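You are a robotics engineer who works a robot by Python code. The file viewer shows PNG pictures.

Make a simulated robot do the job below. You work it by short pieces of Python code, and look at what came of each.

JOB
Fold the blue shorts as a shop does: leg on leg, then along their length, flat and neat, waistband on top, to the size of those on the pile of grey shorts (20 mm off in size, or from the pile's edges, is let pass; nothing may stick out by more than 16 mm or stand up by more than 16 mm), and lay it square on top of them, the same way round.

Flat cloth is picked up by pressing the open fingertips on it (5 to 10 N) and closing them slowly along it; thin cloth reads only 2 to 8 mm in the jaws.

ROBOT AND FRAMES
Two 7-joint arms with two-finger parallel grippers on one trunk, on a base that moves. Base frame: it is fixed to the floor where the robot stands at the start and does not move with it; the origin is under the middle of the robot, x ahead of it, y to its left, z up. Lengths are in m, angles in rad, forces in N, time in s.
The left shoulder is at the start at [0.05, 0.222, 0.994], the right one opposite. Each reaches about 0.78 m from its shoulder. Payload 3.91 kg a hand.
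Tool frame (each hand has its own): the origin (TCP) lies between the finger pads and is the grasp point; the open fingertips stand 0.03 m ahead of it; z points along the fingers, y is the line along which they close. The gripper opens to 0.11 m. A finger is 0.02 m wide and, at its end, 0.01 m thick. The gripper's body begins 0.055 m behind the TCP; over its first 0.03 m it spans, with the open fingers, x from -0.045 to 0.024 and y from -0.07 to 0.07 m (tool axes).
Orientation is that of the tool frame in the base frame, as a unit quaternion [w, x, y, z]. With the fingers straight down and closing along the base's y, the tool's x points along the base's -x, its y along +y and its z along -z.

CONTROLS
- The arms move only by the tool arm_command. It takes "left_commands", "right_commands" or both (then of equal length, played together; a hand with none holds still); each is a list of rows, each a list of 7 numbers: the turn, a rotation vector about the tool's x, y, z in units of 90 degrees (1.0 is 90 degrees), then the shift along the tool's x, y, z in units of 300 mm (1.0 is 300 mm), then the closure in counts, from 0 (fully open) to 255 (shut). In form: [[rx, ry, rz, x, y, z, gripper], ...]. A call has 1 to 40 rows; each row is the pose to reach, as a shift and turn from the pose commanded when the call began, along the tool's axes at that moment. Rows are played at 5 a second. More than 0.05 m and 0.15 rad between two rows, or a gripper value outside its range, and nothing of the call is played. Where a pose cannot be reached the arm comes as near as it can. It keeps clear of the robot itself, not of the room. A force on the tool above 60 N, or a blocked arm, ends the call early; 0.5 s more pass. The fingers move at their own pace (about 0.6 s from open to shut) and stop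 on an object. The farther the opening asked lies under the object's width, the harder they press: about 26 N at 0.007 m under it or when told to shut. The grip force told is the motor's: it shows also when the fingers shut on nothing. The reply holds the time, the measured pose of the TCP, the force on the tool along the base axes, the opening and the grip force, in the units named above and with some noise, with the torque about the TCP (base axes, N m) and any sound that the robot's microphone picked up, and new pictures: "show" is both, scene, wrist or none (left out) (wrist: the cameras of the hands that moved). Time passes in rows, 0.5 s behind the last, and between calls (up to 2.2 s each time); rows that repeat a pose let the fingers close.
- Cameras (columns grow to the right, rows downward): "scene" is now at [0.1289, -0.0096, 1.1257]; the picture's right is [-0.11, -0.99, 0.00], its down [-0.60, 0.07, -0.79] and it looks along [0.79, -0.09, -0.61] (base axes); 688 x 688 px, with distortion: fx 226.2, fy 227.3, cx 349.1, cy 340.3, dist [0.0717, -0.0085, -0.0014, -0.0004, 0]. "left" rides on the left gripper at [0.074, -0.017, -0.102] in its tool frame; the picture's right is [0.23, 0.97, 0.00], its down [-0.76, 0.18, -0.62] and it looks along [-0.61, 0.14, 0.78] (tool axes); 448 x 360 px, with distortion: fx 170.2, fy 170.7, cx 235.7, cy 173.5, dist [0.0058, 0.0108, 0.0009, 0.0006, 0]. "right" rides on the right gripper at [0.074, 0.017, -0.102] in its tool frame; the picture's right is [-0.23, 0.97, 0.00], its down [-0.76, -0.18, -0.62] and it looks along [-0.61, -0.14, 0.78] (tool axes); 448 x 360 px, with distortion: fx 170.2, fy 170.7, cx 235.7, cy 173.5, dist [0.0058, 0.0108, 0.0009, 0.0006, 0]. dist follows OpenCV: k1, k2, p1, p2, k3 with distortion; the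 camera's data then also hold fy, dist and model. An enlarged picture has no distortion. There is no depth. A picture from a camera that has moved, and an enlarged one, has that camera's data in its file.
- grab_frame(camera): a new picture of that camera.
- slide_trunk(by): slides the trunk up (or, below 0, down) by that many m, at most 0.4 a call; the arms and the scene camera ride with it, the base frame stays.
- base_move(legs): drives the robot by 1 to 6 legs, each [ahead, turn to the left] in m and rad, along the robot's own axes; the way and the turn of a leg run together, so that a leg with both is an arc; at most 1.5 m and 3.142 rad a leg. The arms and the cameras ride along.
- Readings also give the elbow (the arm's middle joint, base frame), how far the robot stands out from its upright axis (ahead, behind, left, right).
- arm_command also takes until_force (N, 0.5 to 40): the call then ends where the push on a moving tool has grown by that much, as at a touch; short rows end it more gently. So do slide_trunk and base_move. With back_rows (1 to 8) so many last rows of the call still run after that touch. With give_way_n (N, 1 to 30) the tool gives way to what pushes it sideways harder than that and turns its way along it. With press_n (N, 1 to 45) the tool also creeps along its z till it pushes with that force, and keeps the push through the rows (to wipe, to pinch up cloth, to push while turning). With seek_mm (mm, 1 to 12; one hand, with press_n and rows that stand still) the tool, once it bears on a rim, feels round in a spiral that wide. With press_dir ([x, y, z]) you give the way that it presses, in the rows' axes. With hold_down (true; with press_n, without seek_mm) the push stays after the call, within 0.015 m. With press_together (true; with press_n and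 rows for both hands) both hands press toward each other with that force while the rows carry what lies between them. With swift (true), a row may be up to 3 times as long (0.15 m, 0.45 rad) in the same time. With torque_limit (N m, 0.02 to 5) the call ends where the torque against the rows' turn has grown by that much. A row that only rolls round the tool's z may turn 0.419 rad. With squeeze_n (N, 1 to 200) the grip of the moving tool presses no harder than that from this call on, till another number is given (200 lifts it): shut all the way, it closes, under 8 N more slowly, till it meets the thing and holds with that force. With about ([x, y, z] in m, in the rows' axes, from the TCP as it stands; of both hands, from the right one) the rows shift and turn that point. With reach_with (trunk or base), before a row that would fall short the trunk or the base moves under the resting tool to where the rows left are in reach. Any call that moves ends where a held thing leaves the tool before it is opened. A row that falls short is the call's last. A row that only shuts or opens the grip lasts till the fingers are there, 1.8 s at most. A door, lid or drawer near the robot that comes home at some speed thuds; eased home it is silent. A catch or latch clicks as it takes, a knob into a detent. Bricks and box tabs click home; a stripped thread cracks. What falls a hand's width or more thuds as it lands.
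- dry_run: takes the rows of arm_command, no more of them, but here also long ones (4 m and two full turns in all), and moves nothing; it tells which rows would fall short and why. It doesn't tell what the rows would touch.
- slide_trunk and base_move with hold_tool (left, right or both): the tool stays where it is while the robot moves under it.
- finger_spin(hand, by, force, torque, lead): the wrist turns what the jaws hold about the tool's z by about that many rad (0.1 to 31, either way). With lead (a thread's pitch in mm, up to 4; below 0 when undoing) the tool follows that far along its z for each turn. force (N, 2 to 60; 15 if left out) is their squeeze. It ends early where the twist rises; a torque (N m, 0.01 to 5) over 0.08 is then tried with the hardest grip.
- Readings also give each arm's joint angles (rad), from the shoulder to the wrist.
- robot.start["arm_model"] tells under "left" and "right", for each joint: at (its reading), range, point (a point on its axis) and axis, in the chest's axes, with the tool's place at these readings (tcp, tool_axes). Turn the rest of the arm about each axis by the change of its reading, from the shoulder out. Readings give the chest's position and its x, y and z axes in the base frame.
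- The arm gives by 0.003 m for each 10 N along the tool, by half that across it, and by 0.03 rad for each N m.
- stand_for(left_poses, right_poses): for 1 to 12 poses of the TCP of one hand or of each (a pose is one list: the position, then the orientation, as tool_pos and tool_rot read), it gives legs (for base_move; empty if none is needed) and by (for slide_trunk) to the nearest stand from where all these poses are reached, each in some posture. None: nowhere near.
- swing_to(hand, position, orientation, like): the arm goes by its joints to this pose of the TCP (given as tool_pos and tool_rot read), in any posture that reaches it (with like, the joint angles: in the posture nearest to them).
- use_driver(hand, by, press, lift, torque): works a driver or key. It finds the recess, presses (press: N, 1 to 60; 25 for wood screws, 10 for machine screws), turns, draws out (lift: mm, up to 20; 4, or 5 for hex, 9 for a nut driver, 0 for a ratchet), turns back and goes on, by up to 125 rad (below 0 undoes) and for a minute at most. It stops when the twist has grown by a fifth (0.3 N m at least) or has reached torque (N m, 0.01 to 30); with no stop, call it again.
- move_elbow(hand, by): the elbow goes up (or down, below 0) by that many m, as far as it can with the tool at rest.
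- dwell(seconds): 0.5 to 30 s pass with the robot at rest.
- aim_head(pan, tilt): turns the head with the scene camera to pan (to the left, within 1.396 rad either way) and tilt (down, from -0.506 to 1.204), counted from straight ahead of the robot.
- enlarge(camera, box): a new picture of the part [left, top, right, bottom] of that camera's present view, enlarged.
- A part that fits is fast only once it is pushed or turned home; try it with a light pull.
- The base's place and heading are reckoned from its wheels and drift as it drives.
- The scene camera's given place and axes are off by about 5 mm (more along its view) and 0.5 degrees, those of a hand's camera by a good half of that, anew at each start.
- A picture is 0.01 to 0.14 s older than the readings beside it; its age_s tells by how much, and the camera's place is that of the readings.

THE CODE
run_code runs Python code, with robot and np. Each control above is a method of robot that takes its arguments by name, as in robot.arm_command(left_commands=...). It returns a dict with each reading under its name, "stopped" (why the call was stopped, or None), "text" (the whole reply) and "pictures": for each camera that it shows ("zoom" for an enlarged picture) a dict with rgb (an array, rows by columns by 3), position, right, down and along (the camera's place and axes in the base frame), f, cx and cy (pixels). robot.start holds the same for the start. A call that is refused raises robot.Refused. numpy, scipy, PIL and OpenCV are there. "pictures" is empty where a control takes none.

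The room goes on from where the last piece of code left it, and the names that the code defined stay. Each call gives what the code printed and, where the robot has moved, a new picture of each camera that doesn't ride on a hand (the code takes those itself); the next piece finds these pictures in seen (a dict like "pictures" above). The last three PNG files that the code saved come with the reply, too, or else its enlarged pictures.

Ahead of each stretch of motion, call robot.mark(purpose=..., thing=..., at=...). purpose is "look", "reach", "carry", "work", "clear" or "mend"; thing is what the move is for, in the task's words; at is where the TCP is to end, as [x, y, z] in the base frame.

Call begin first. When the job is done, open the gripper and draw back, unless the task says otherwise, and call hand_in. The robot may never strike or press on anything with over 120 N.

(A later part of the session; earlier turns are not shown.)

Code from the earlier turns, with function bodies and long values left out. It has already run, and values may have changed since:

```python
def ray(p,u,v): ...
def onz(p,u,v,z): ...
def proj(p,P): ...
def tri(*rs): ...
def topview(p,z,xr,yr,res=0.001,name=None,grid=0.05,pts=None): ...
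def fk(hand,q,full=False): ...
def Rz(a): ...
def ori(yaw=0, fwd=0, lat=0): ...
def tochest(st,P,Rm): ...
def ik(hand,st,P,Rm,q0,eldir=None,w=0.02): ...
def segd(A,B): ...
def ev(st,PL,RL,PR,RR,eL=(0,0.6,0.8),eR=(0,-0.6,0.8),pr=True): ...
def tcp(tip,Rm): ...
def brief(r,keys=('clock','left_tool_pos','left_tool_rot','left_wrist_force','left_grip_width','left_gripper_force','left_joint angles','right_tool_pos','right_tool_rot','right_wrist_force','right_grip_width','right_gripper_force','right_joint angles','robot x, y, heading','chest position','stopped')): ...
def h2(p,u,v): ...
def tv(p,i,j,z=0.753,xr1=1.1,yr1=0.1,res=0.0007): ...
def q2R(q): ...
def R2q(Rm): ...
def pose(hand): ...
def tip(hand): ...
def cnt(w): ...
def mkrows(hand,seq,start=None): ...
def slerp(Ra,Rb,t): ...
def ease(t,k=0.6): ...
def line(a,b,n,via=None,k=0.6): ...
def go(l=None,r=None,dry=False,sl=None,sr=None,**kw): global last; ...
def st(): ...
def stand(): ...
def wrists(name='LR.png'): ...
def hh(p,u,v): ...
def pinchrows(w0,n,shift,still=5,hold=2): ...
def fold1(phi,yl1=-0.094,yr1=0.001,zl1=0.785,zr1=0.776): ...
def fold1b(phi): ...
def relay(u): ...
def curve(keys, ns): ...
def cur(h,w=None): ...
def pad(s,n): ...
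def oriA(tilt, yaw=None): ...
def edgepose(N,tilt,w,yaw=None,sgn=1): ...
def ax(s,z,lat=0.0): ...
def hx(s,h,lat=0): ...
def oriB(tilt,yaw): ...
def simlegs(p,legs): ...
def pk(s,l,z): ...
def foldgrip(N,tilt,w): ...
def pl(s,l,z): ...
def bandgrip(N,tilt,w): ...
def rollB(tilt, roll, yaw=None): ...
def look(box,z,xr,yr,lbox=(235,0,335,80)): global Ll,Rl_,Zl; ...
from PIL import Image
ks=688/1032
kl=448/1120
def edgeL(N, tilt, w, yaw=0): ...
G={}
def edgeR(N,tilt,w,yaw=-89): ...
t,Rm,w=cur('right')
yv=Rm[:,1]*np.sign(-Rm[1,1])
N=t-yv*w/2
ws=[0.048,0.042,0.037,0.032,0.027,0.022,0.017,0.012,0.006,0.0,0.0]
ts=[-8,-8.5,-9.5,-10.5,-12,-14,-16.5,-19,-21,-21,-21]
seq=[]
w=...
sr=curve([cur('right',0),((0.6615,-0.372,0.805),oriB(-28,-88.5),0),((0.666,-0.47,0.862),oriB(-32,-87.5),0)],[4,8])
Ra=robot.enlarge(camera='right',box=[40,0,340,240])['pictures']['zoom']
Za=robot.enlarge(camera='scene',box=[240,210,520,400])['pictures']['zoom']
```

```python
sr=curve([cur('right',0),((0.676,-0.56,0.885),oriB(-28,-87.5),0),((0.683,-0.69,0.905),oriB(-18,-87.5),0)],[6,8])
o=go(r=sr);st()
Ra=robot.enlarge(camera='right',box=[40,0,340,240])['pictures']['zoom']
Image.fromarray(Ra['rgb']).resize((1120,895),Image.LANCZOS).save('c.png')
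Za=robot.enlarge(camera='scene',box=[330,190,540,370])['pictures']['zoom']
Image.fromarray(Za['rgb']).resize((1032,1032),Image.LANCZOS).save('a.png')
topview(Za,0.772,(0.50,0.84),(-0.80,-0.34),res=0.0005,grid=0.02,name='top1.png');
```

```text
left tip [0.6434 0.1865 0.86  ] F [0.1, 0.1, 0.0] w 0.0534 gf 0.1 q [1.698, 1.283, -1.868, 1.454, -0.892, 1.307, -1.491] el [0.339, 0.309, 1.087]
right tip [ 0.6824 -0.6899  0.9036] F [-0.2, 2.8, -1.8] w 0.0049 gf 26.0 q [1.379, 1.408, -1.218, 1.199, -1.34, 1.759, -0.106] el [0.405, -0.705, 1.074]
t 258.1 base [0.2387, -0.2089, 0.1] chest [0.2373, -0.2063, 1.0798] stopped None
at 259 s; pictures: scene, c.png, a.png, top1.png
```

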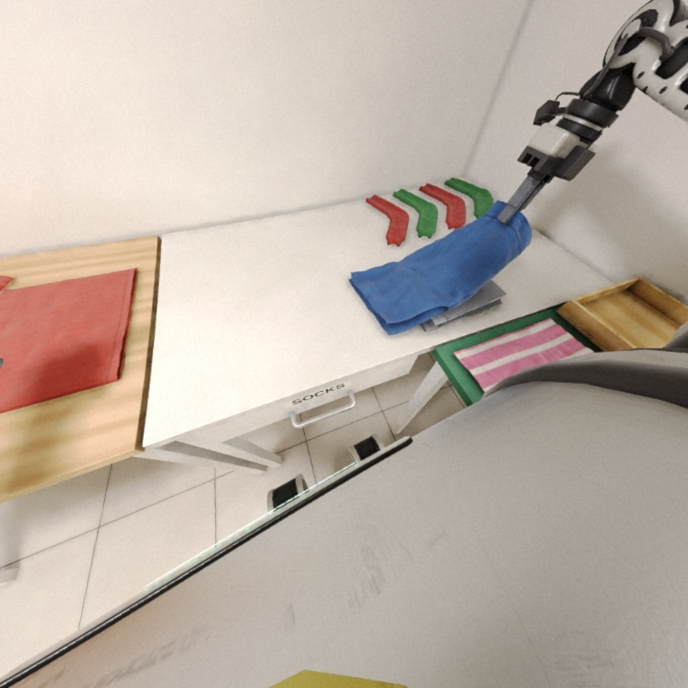

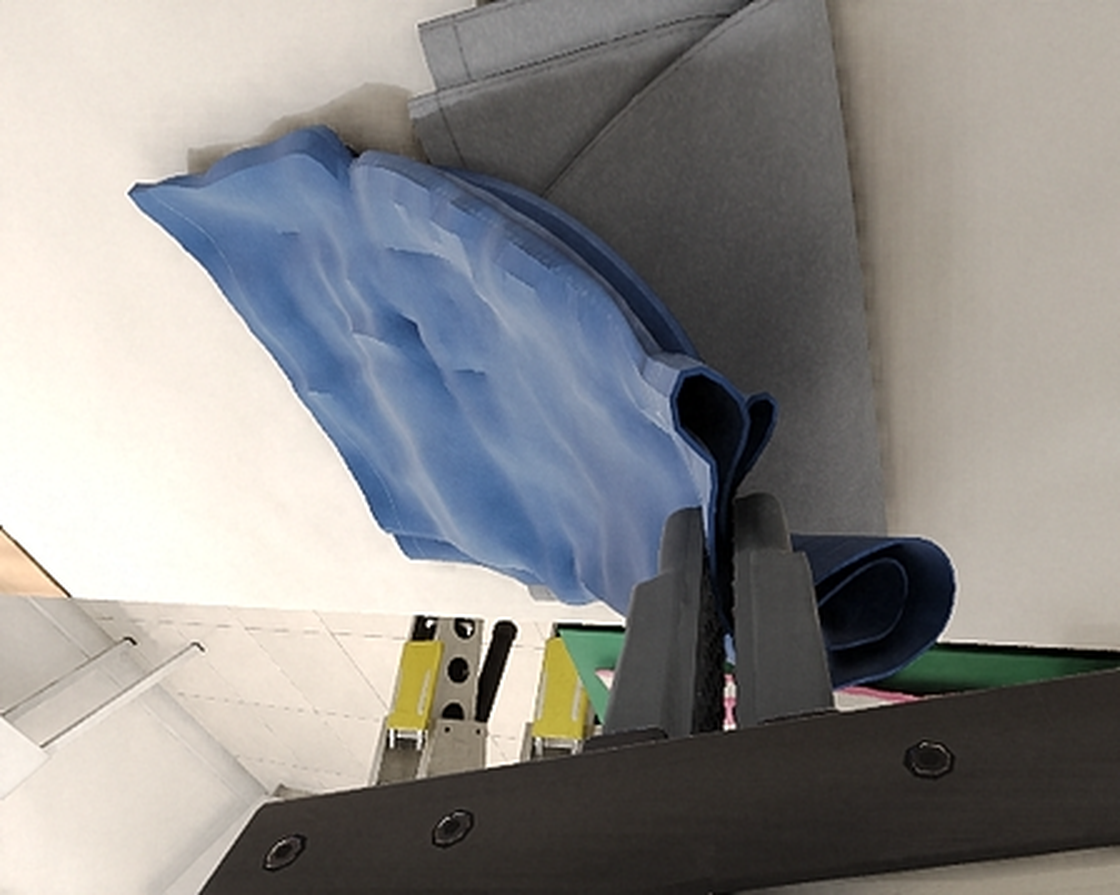

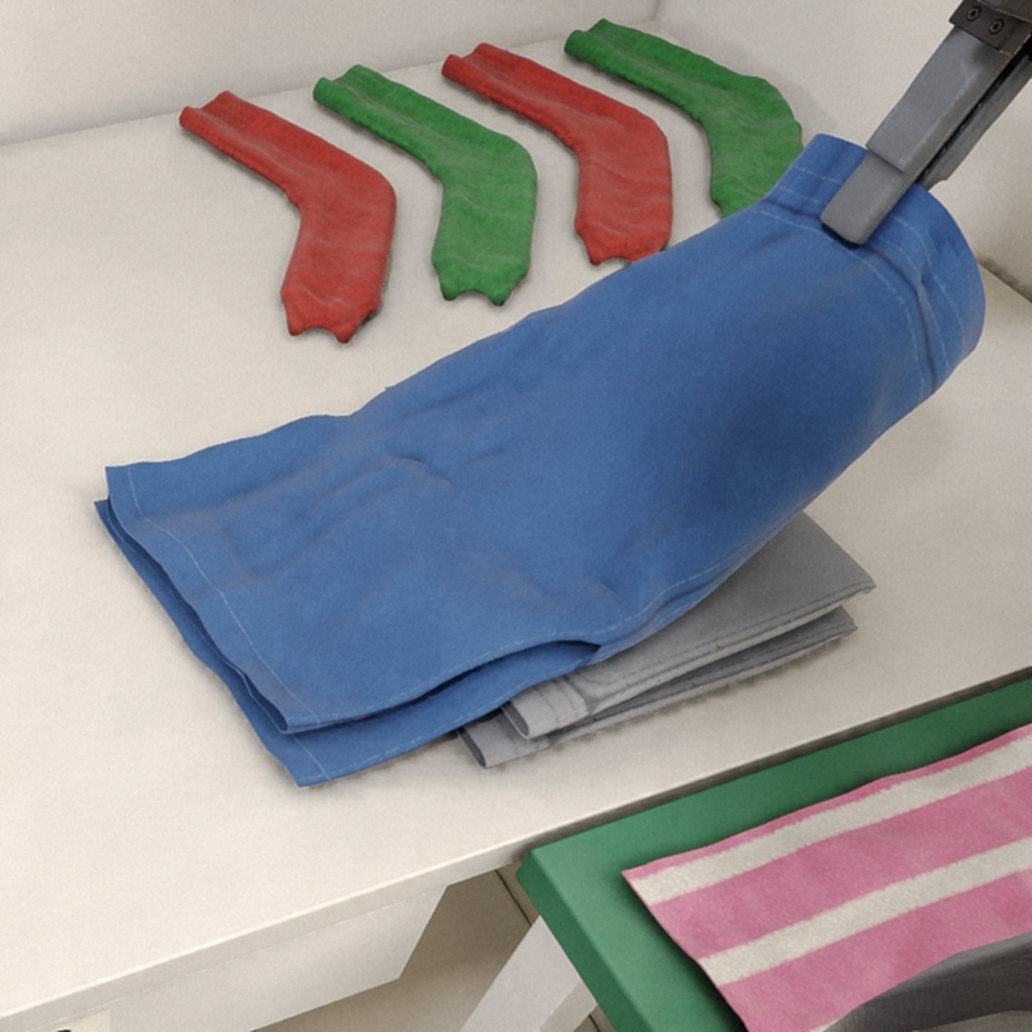

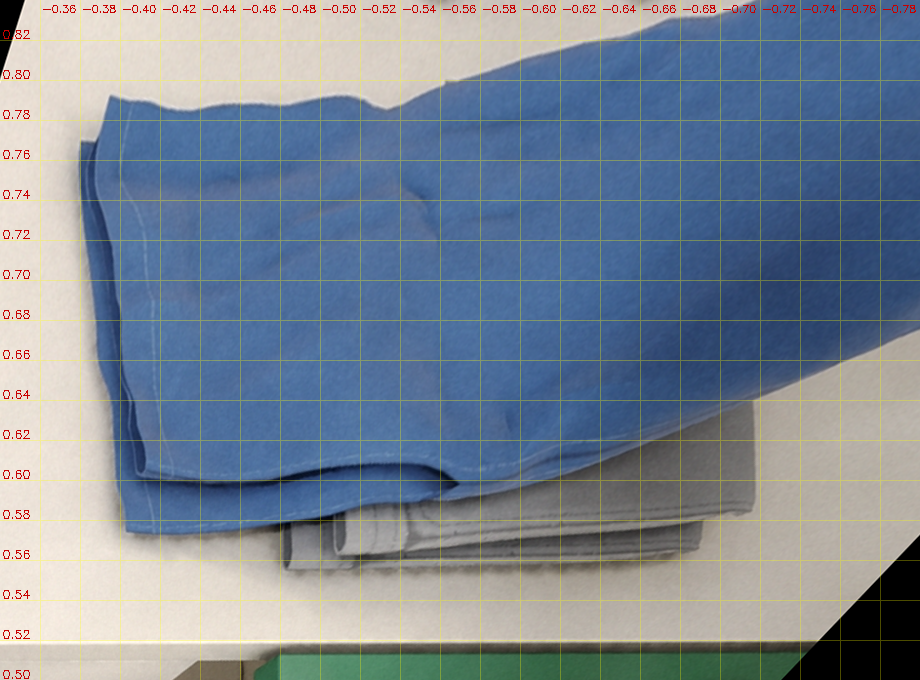

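```python
st()
print('top outer hem',tri(ray(Za,106*ks,467*ks),ray(Ra,129*kl,191*kl)))
print('top inner hem',tri(ray(Za,286*ks,731*ks),ray(Ra,384*kl,531*kl)))
print('low inner hem',tri(ray(Za,299*ks,786*ks),ray(Ra,410*kl,559*kl)))
print('low outer hem',onz(Za,95*ks,502*ks,0.764).round(4))
print('crotch',tri(ray(Za,600*ks,647*ks),ray(Ra,570*kl,604*kl)))
print('notch',tri(ray(Za,348*ks,415*ks),ray(Ra,355*kl,155*kl)))
for n_,uv,zz in(('g top seam',(528,738),0.775),('g low seam',(486,767),0.761),('fold seam',(875,588),0.778),('low fold seam',(857,628),0.764)):
    print(n_,onz(Za,uv[0]*ks,uv[1]*ks,zz).round(4),G[n_][0].round(4))
print('hem outer',onz(Ra,418*kl,25*kl,0.772).round(4),G['hem outer'][0].round(4))
print('hem outer2',onz(Ra,410*kl,98*kl,0.775).round(4))
```

```text
left tip [0.6434 0.1865 0.86  ] F [0.1, 0.1, 0.0] w 0.0534 gf 0.1 q [1.698, 1.283, -1.868, 1.454, -0.892, 1.307, -1.491] el [0.339, 0.309, 1.087]
right tip [ 0.6824 -0.6899  0.9036] F [-0.2, 2.8, -1.8] w 0.0049 gf 26.0 q [1.379, 1.408, -1.218, 1.199, -1.34, 1.759, -0.106] el [0.405, -0.705, 1.074]
t 258.1 base [0.2387, -0.2089, 0.1] chest [0.2373, -0.2063, 1.0798] stopped None
top outer hem (array([ 0.7831, -0.3927,  0.7788]), [0.0009, 0.0009])
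top inner hem (array([ 0.6057, -0.4113,  0.7694]), [0.0009, 0.0009])
low inner hem (array([ 0.5806, -0.4078,  0.7613]), [0.0001, 0.0001])
low outer hem [ 0.7772 -0.3839  0.764 ]
crotch (array([ 0.5797, -0.5475,  0.7985]), [0.0015, 0.0015])
notch (array([ 0.773 , -0.5248,  0.7831]), [0.0003, 0.0003])
g top seam [ 0.5614 -0.507   0.775 ] [ 0.5625 -0.5047  0.775 ]
g low seam [ 0.5614 -0.4905  0.761 ] [ 0.561  -0.4914  0.7608]
fold seam [ 0.58   -0.7072  0.778 ] [ 0.5805 -0.7072  0.778 ]
low fold seam [ 0.5699 -0.6978  0.764 ] [ 0.5697 -0.697   0.764 ]
hem outer [ 0.8    -0.5635  0.772 ] [ 0.7988 -0.5625  0.772 ]
hem outer2 [ 0.7836 -0.5518  0.775 ]
at 259 s; pictures: none, as the robot has not moved
```

```python
sr=curve([cur('right',0),((0.686,-0.805,0.932),oriB(-5,-87.5),0)],[10])
o=go(r=sr,dry=True)
if 'every row' in o['text']:
    o=go(r=sr);st()
    Ra=robot.enlarge(camera='right',box=[40,0,340,240])['pictures']['zoom']
    Image.fromarray(Ra['rgb']).resize((1120,895),Image.LANCZOS).save('c.png')
    Za=robot.enlarge(camera='scene',box=[385,190,555,350])['pictures']['zoom']
    Image.fromarray(Za['rgb']).resize((1032,1032),Image.LANCZOS).save('a.png')
    topview(Za,0.78,(0.52,0.84),(-0.80,-0.44),res=0.0004,grid=0.02,name='top1.png');
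```

```text
every row is in reach
left tip [0.6435 0.1864 0.8599] F [1.0, -0.3, 0.2] w 0.0534 gf 0.1 q [1.696, 1.283, -1.869, 1.454, -0.892, 1.304, -1.492] el [0.339, 0.309, 1.088]
right tip [ 0.6866 -0.8045  0.9326] F [-0.8, 1.7, -1.8] w 0.0049 gf 25.9 q [1.581, 1.293, -1.251, 0.806, -1.721, 1.841, -0.44] el [0.437, -0.692, 1.089]
t 260.9 base [0.2387, -0.2089, 0.1] chest [0.2375, -0.2064, 1.0814] stopped None
at 261 s; pictures: scene, c.png, a.png, top1.png
```

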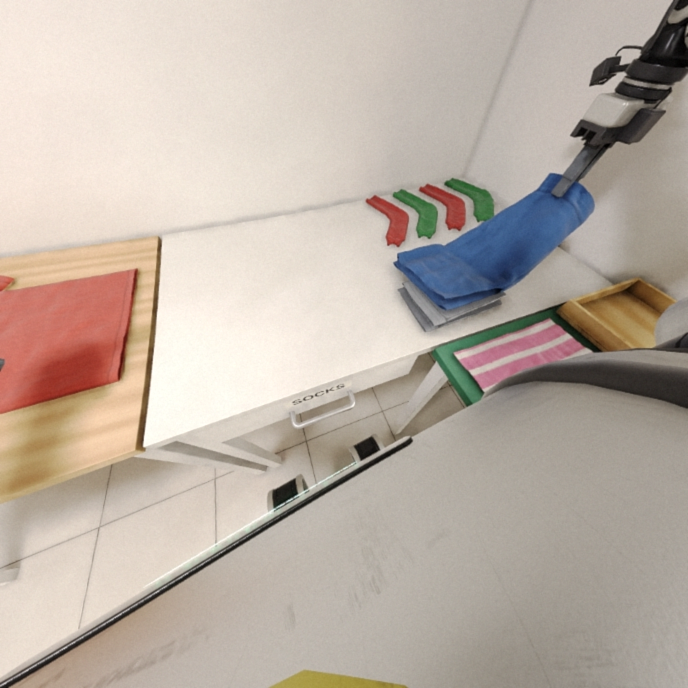

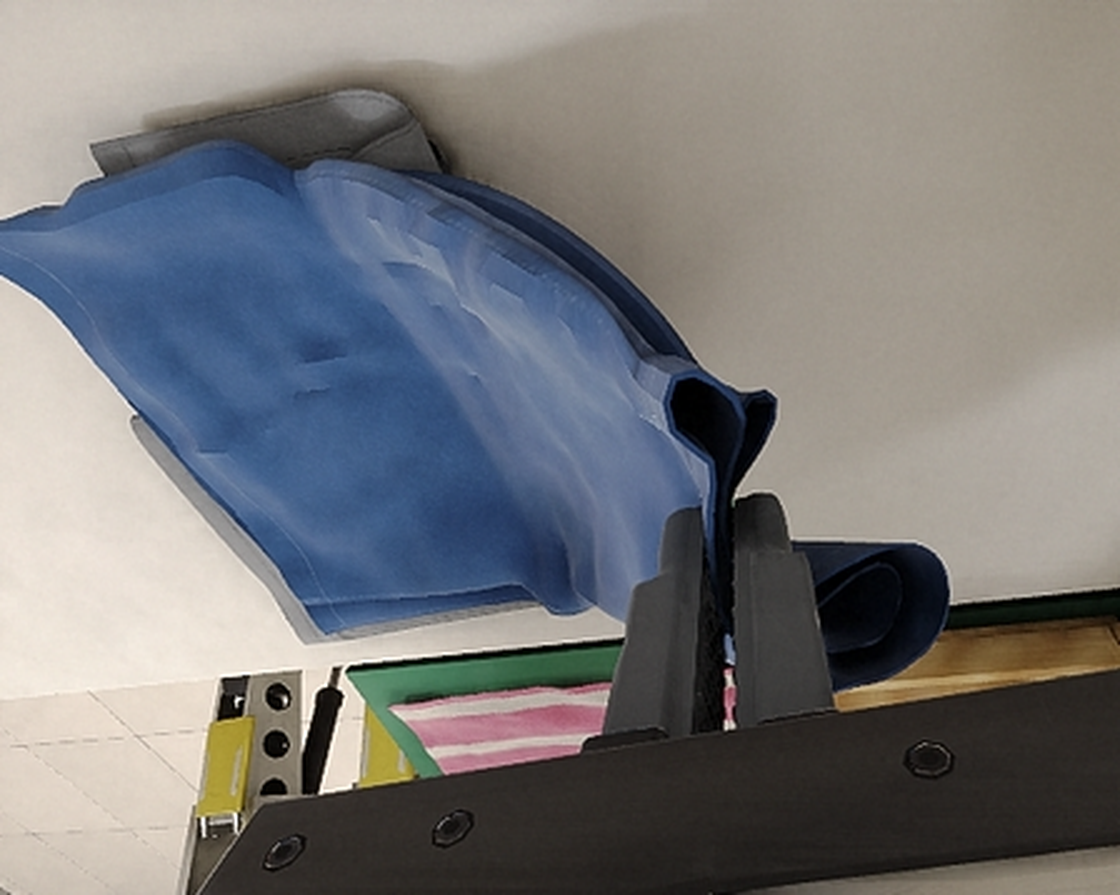

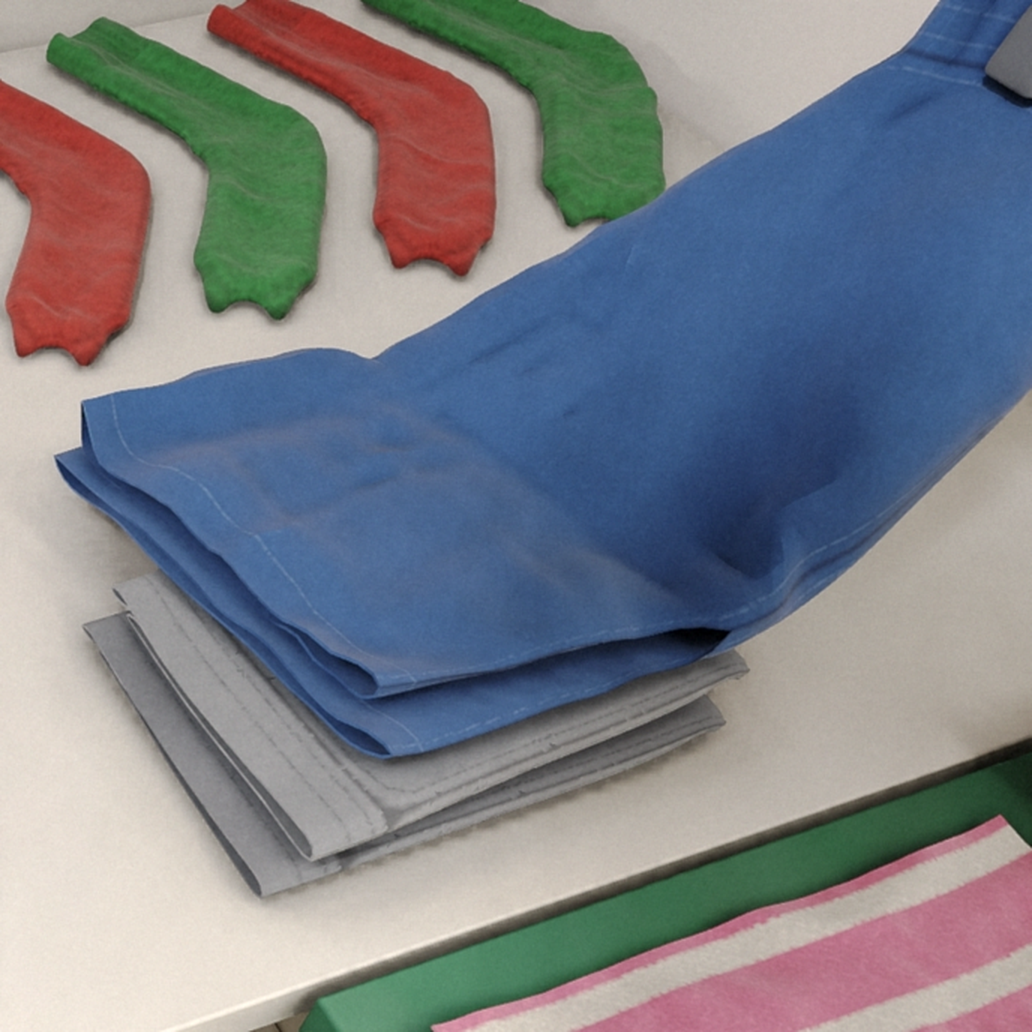

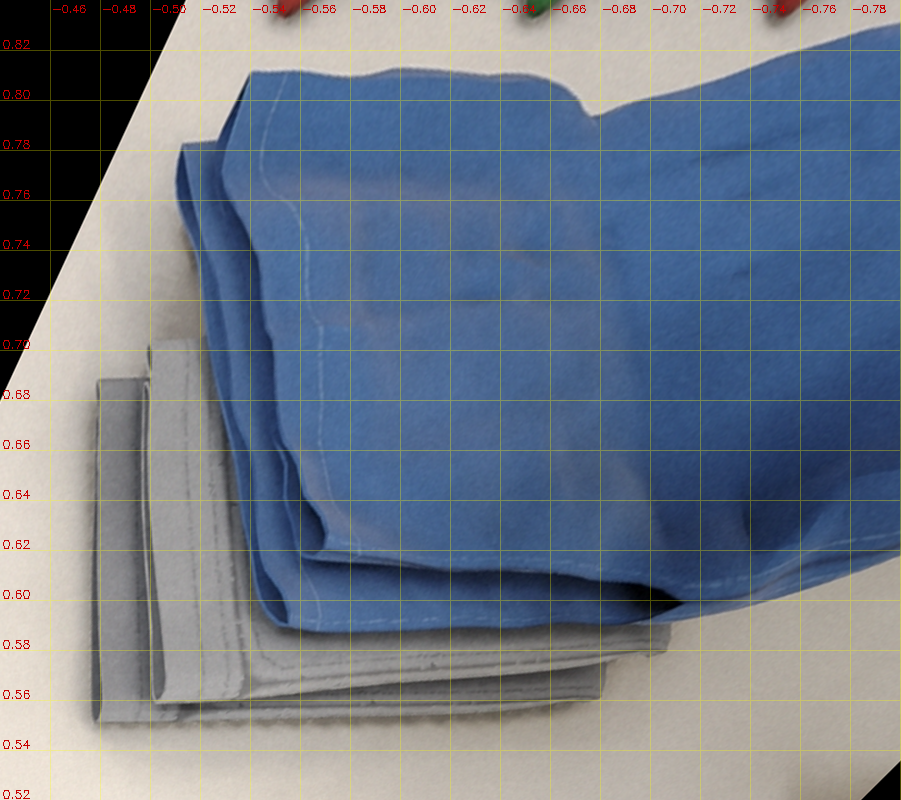

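```python
Rb=robot.enlarge(camera='right',box=[20,15,230,185])['pictures']['zoom']
Image.fromarray(Rb['rgb']).resize((1120,895),Image.LANCZOS).save('c.png')
print('top inner hem',tri(ray(Za,377*ks,696*ks),ray(Ra,304*kl,604*kl)))
print('low inner hem',tri(ray(Za,388*ks,757*ks),ray(Ra,322*kl,633*kl)))
print('crotch',tri(ray(Za,728*ks,632*ks),ray(Ra,556*kl,613*kl)))
print('notch',tri(ray(Za,373*ks,358*ks),ray(Ra,298*kl,171*kl)))
print('low outer hem',onz(Za,55*ks,457*ks,0.78).round(4))
for n_,uv,zz in(('g top seam',(310,860),0.775),('g low seam',(261,896),0.761),('fold seam',(749,670),0.778),('low fold seam',(725,723),0.764),('g top outer',(112,588),0.774)):
    print(n_,onz(Za,uv[0]*ks,uv[1]*ks,zz).round(4),G[n_][0].round(4))
print('hem outer',onz(Ra,91*kl,145*kl,0.772).round(4),G['hem outer'][0].round(4))
```

```text
top inner hem (array([ 0.6049, -0.5491,  0.7994]), [0.0015, 0.0015])
low inner hem (array([ 0.5819, -0.5414,  0.7942]), [0.001, 0.001])
crotch (array([ 0.5845, -0.6862,  0.8018]), [0.0003, 0.0003])
notch (array([ 0.7763, -0.6595,  0.7961]), [0.0008, 0.0008])
low outer hem [ 0.7812 -0.5128  0.78  ]
g top seam [ 0.5617 -0.5055  0.775 ] [ 0.5625 -0.5047  0.775 ]
g low seam [ 0.5613 -0.4901  0.761 ] [ 0.561  -0.4914  0.7608]
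fold seam [ 0.5806 -0.7085  0.778 ] [ 0.5805 -0.7072  0.778 ]
low fold seam [ 0.5694 -0.6974  0.764 ] [ 0.5697 -0.697   0.764 ]
g top outer [ 0.7074 -0.5032  0.774 ] [ 0.704  -0.4965  0.7739]
hem outer [ 0.8006 -0.567   0.772 ] [ 0.7988 -0.5625  0.772 ]
at 261 s; pictures: c.png
```

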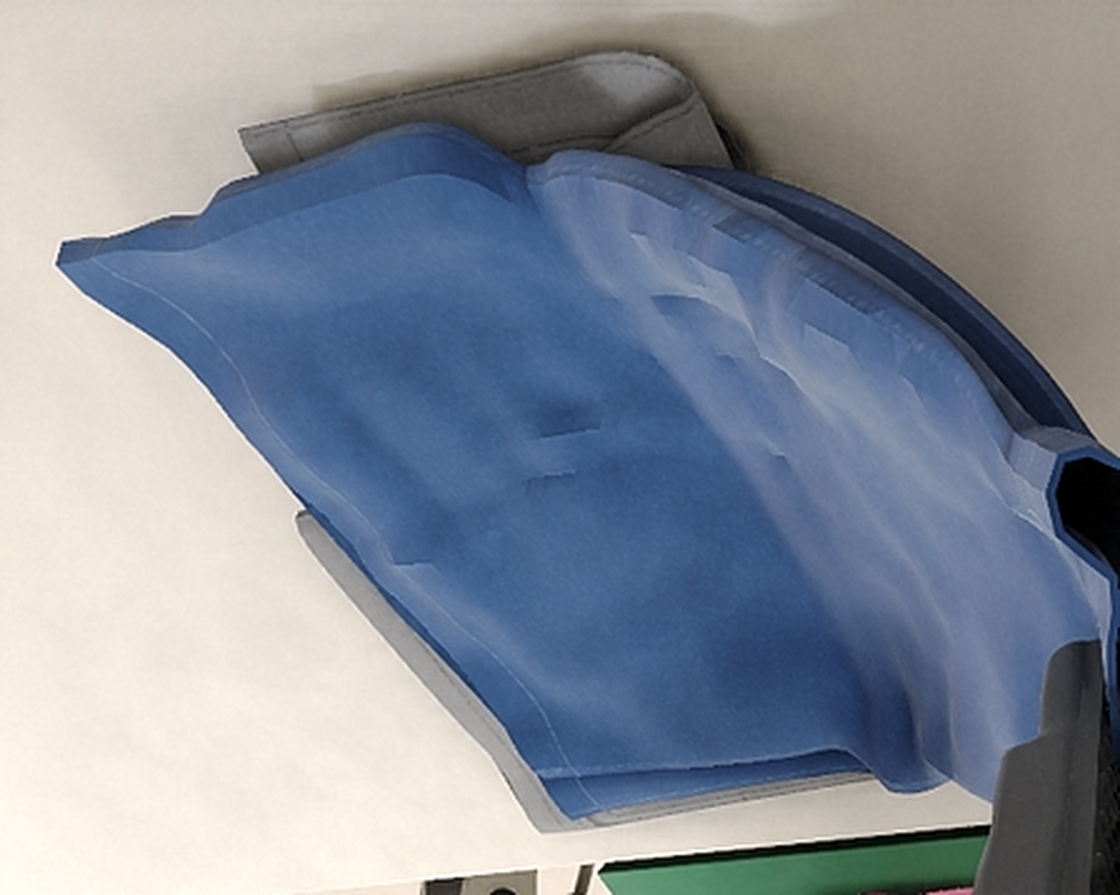

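```python
sr=curve([cur('right',0),((0.668,-0.833,0.941),oriB(0,-91),0)],[6])
o=go(r=sr,dry=True)
if 'every row' in o['text']:
    o=go(r=sr);st()
    Ra=robot.enlarge(camera='right',box=[10,10,250,202])['pictures']['zoom']
    Image.fromarray(Ra['rgb']).resize((1120,895),Image.LANCZOS).save('c.png')
    Za=robot.enlarge(camera='scene',box=[385,190,555,350])['pictures']['zoom']
    Image.fromarray(Za['rgb']).resize((1032,1032),Image.LANCZOS).save('a.png')
    topview(Za,0.785,(0.52,0.84),(-0.80,-0.44),res=0.0004,grid=0.02,name='top1.png');
```

```text
every row is in reach
left tip [0.6433 0.1864 0.86  ] F [1.0, -0.6, -0.5] w 0.0534 gf 0.0 q [1.696, 1.283, -1.869, 1.454, -0.892, 1.304, -1.492] el [0.339, 0.309, 1.088]
right tip [ 0.6672 -0.8338  0.941 ] F [1.2, 2.5, -1.7] w 0.0049 gf 26.3 q [1.606, 1.351, -1.257, 0.848, -1.803, 1.833, -0.412] el [0.421, -0.699, 1.09]
t 262.9 base [0.2387, -0.2089, 0.1] chest [0.2373, -0.2064, 1.0814] stopped None
at 263 s; pictures: scene, c.png, a.png, top1.png
```

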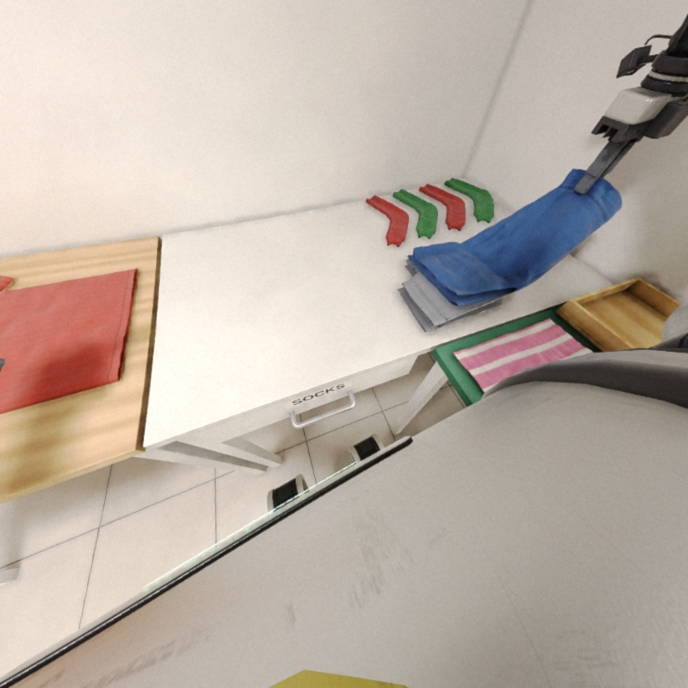

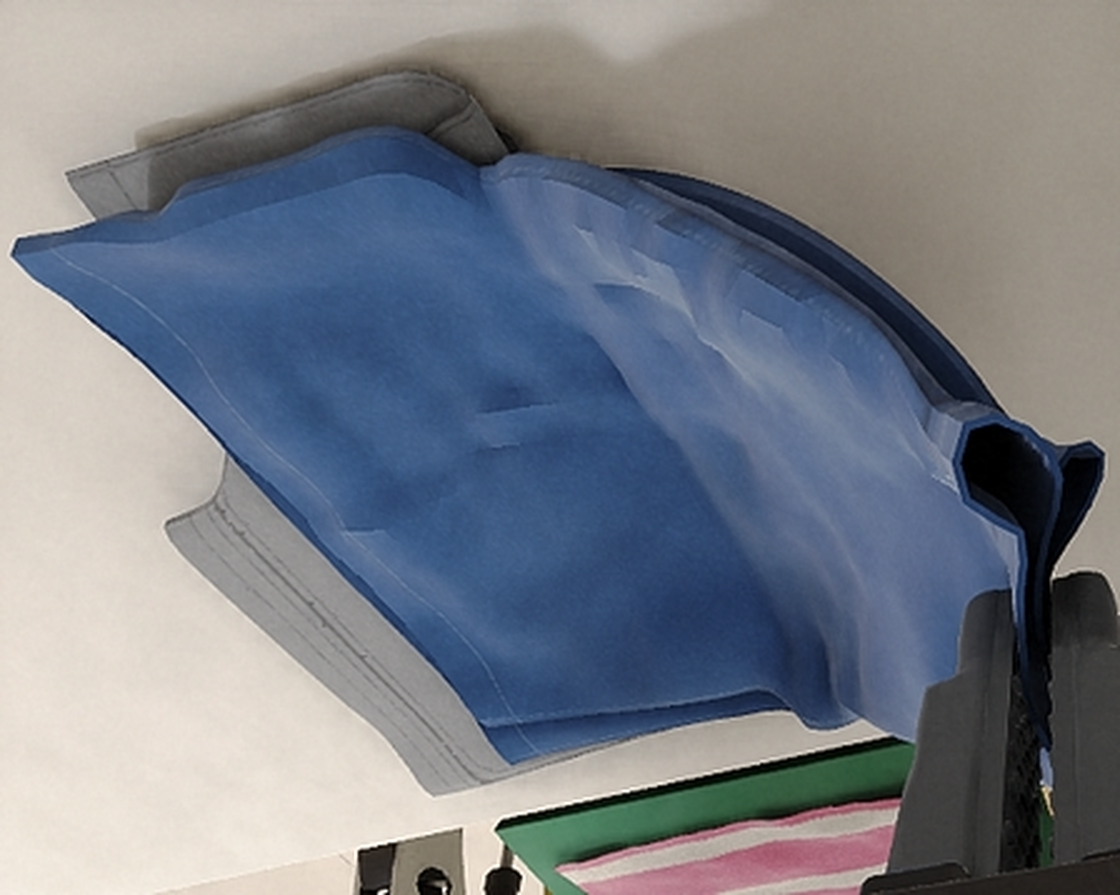

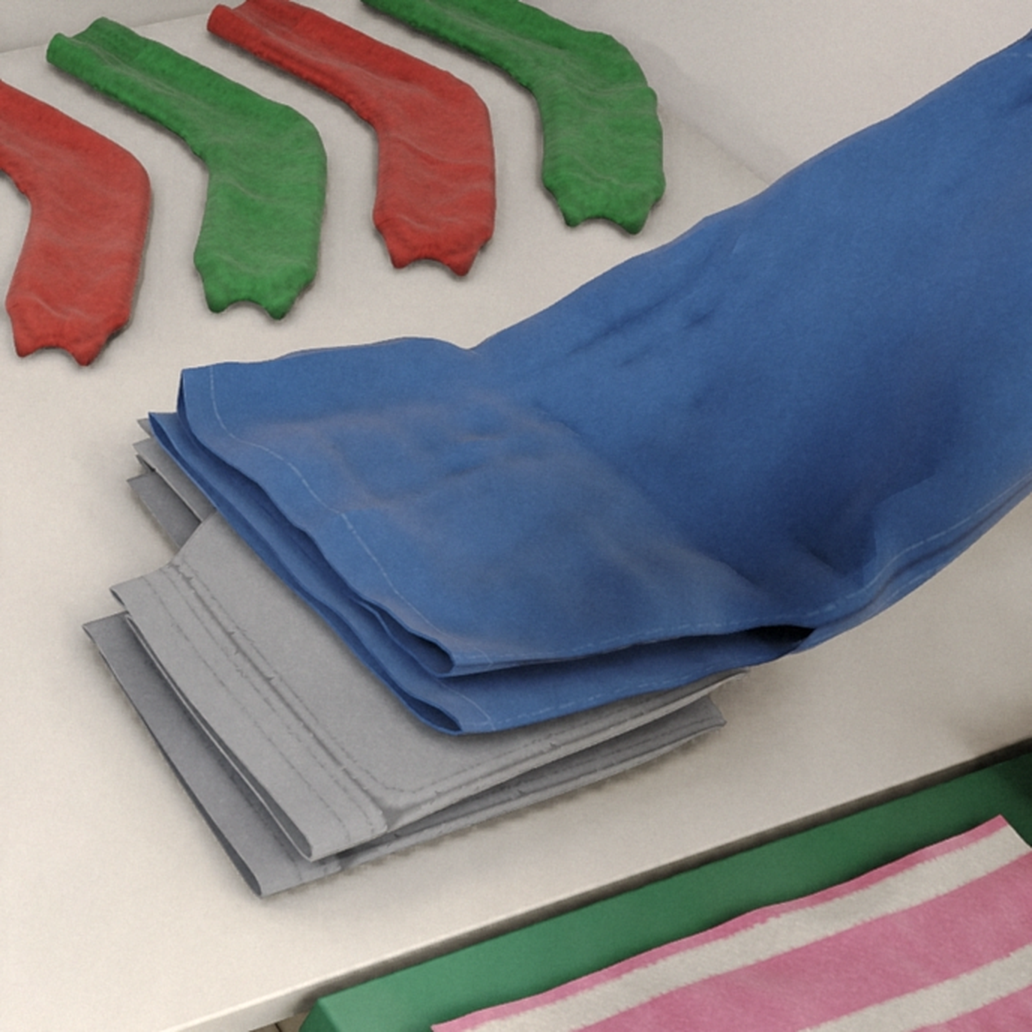

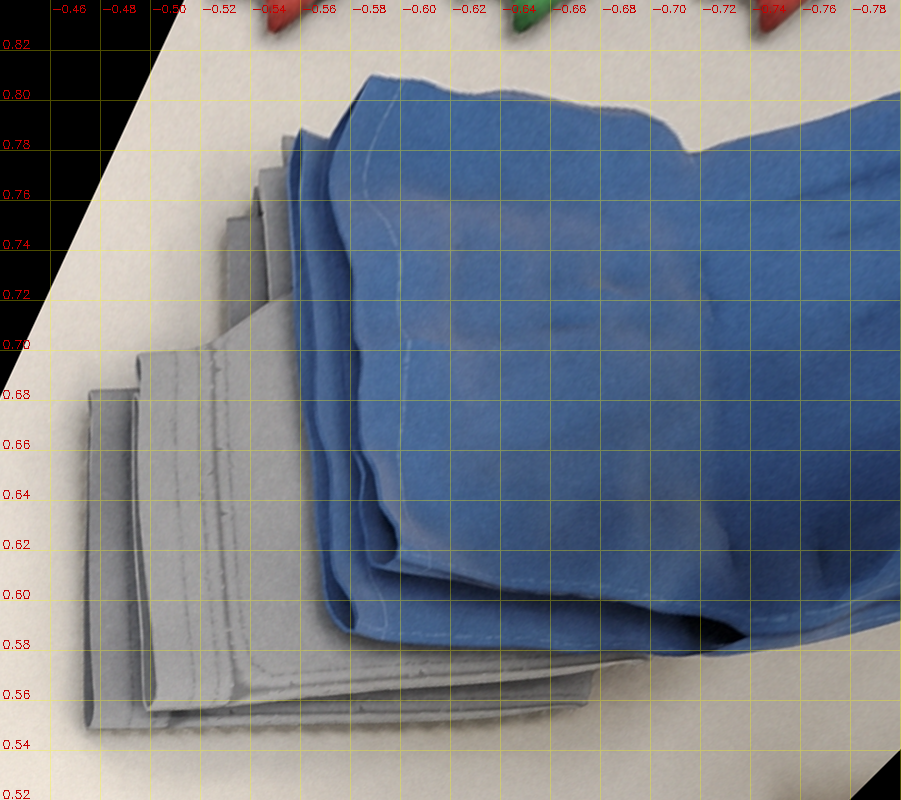

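```python
print('top outer hem',tri(ray(Za,182*ks,369*ks),ray(Ra,12*kl,252*kl)))
print('top inner hem',tri(ray(Za,453*ks,672*ks),ray(Ra,478*kl,722*kl)))
print('low inner hem',tri(ray(Za,460*ks,732*ks),ray(Ra,513*kl,764*kl)))
print('crotch',tri(ray(Za,812*ks,630*ks),ray(Ra,810*kl,727*kl)))
print('notch',tri(ray(Za,470*ks,349*ks),ray(Ra,482*kl,167*kl)))
print('low outer hem',onz(Za,148*ks,413*ks,0.785).round(4))
print('grey hem outer',tri(ray(Za,136*ks,420*ks),ray(Ra,66*kl,174*kl)))
print('grey band outer',tri(ray(Za,110*ks,588*ks),ray(Ra,165*kl,522*kl)))
print('grey band seam',tri(ray(Za,310*ks,860*ks),ray(Ra,432*kl,796*kl)))
```

```text
top outer hem (array([ 0.7836, -0.5682,  0.8072]), [0.0004, 0.0004])
top inner hem (array([ 0.6062, -0.5806,  0.7997]), [0.0026, 0.0026])
low inner hem (array([ 0.5821, -0.5728,  0.7939]), [0.0002, 0.0002])
crotch (array([ 0.5739, -0.7134,  0.8036]), [0.0, 0.0])
notch (array([ 0.7676, -0.7028,  0.7961]), [0.0012, 0.0012])
low outer hem [ 0.788  -0.5597  0.785 ]
grey hem outer (array([ 0.8012, -0.5647,  0.7702]), [0.0005, 0.0005])
grey band outer (array([ 0.7067, -0.5018,  0.775 ]), [0.0, 0.0])
grey band seam (array([ 0.5628, -0.5045,  0.7754]), [0.0016, 0.0016])
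at 263 s; pictures: none, as the robot has not moved
```

```python
hy,hz=-0.708,0.797
kr_=[cur('right',0),((0.665,hy-0.065,hz+0.165),oriB(2,-90),0),((0.662,hy,hz+0.172),oriB(12,-89),0),((0.660,hy+0.06,hz+0.155),oriB(27,-88.5),0),((0.659,hy+0.11,hz+0.112),oriB(41,-88),0),((0.658,hy+0.15,hz+0.058),oriB(51,-87.5),0),((0.657,hy+0.180,hz+0.008),oriB(55,-87.5),0)]
sr=curve(kr_,[4,4,4,4,4,6])
o=go(r=sr,dry=True)
if 'every row' in o['text']:
    robot.mark(purpose='work',thing='blue shorts: fold the waistband back over the legs, on the pile',at=list(sr[-1][0]))
    o=go(r=sr);st()
    Ra=robot.enlarge(camera='right',box=[130,0,448,254])['pictures']['zoom']
    Image.fromarray(Ra['rgb']).resize((1120,895),Image.LANCZOS).save('c.png')
    Za=robot.enlarge(camera='scene',box=[375,205,525,350])['pictures']['zoom']
    Image.fromarray(Za['rgb']).resize((1032,1032),Image.LANCZOS).save('a.png')
    topview(Za,0.795,(0.52,0.84),(-0.80,-0.44),res=0.0004,grid=0.02,name='top1.png');
```

```text
every row is in reach
left tip [0.6434 0.1864 0.8601] F [-0.2, 0.5, -0.5] w 0.0534 gf 0.0 q [1.696, 1.283, -1.869, 1.454, -0.892, 1.306, -1.492] el [0.339, 0.309, 1.088]
right tip [ 0.6564 -0.5274  0.8058] F [-0.2, -1.1, -1.4] w 0.0049 gf 25.9 q [1.609, 0.721, -2.135, 1.878, -1.998, 1.963, 1.265] el [0.562, -0.581, 1.079]
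t 268.7 base [0.2387, -0.2089, 0.1] chest [0.2373, -0.2064, 1.081] stopped None
at 269 s; pictures: scene, c.png, a.png, top1.png
```

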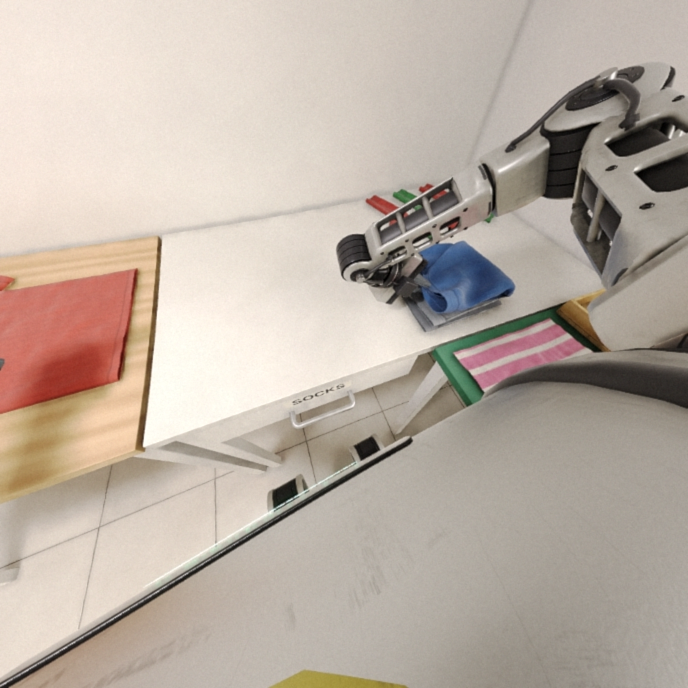

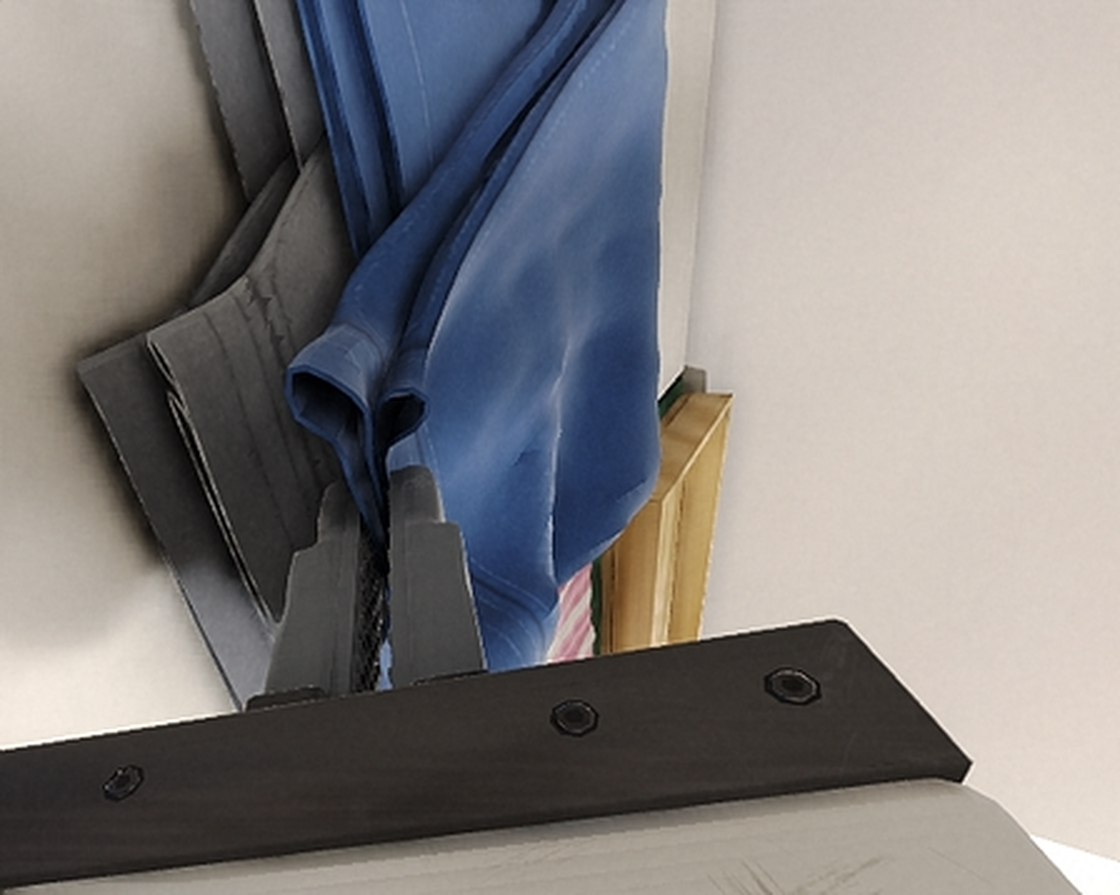

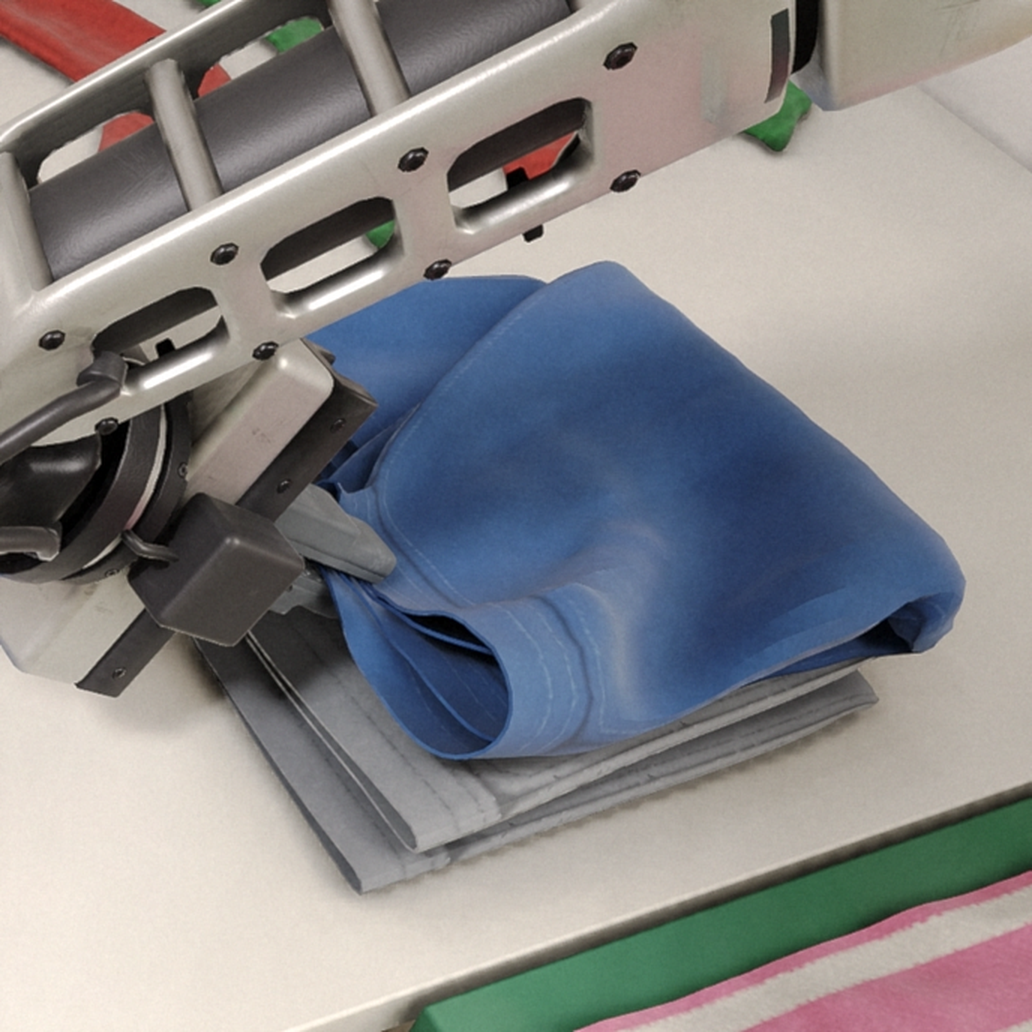

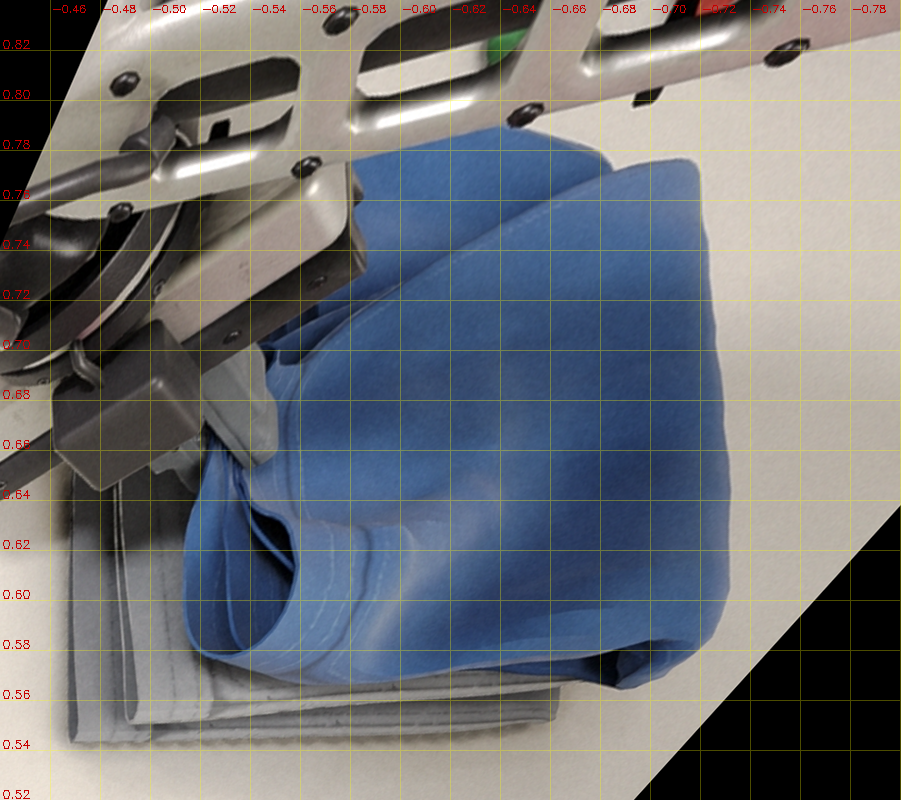

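```python
t,Rm,_=cur('right');up_=Rm[:,1]*np.sign(Rm[2,1])
k0=(t+[0,0.004,-0.007],Rm,0.0)
k1=(k0[0]+up_*0.010,Rm,0.028)
k2=(k1[0]+[-0.002,0.045,0.002],Rm,0.034)
k3=(np.array([0.645,-0.455,0.865]),oriB(38,-87.5),0.04)
sr=curve([(t,Rm,0.0),k0],[2])+curve([(k0[0],Rm,0.005),k1,k2,k3],[3,4,4])
o=go(r=sr,dry=True)
if 'every row' in o['text']:
    robot.mark(purpose='clear',thing='blue shorts: waistband',at=list(sr[-1][0]))
    o=go(r=sr);st()
    Ra=robot.enlarge(camera='right',box=[130,0,448,254])['pictures']['zoom']
    Image.fromarray(Ra['rgb']).resize((1120,895),Image.LANCZOS).save('c.png')
    Za=robot.enlarge(camera='scene',box=[385,210,525,350])['pictures']['zoom']
    Image.fromarray(Za['rgb']).resize((1032,1032),Image.LANCZOS).save('a.png')
    topview(Za,0.795,(0.52,0.84),(-0.80,-0.44),res=0.0004,grid=0.02,name='top1.png');
```

```text
every row is in reach
left tip [0.6435 0.1865 0.8601] F [-1.2, -0.2, -1.7] w 0.0534 gf 0.0 q [1.698, 1.283, -1.866, 1.454, -0.892, 1.309, -1.489] el [0.339, 0.309, 1.087]
right tip [ 0.6449 -0.4544  0.865 ] F [0.1, 0.7, -2.5] w 0.0386 gf 0.1 q [1.887, 0.695, -2.091, 2.014, -1.656, 1.827, 1.306] el [0.557, -0.575, 1.144]
t 272.1 base [0.2387, -0.2089, 0.1] chest [0.2373, -0.2063, 1.0794] stopped None
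at 272 s; pictures: scene, c.png, a.png, top1.png
```

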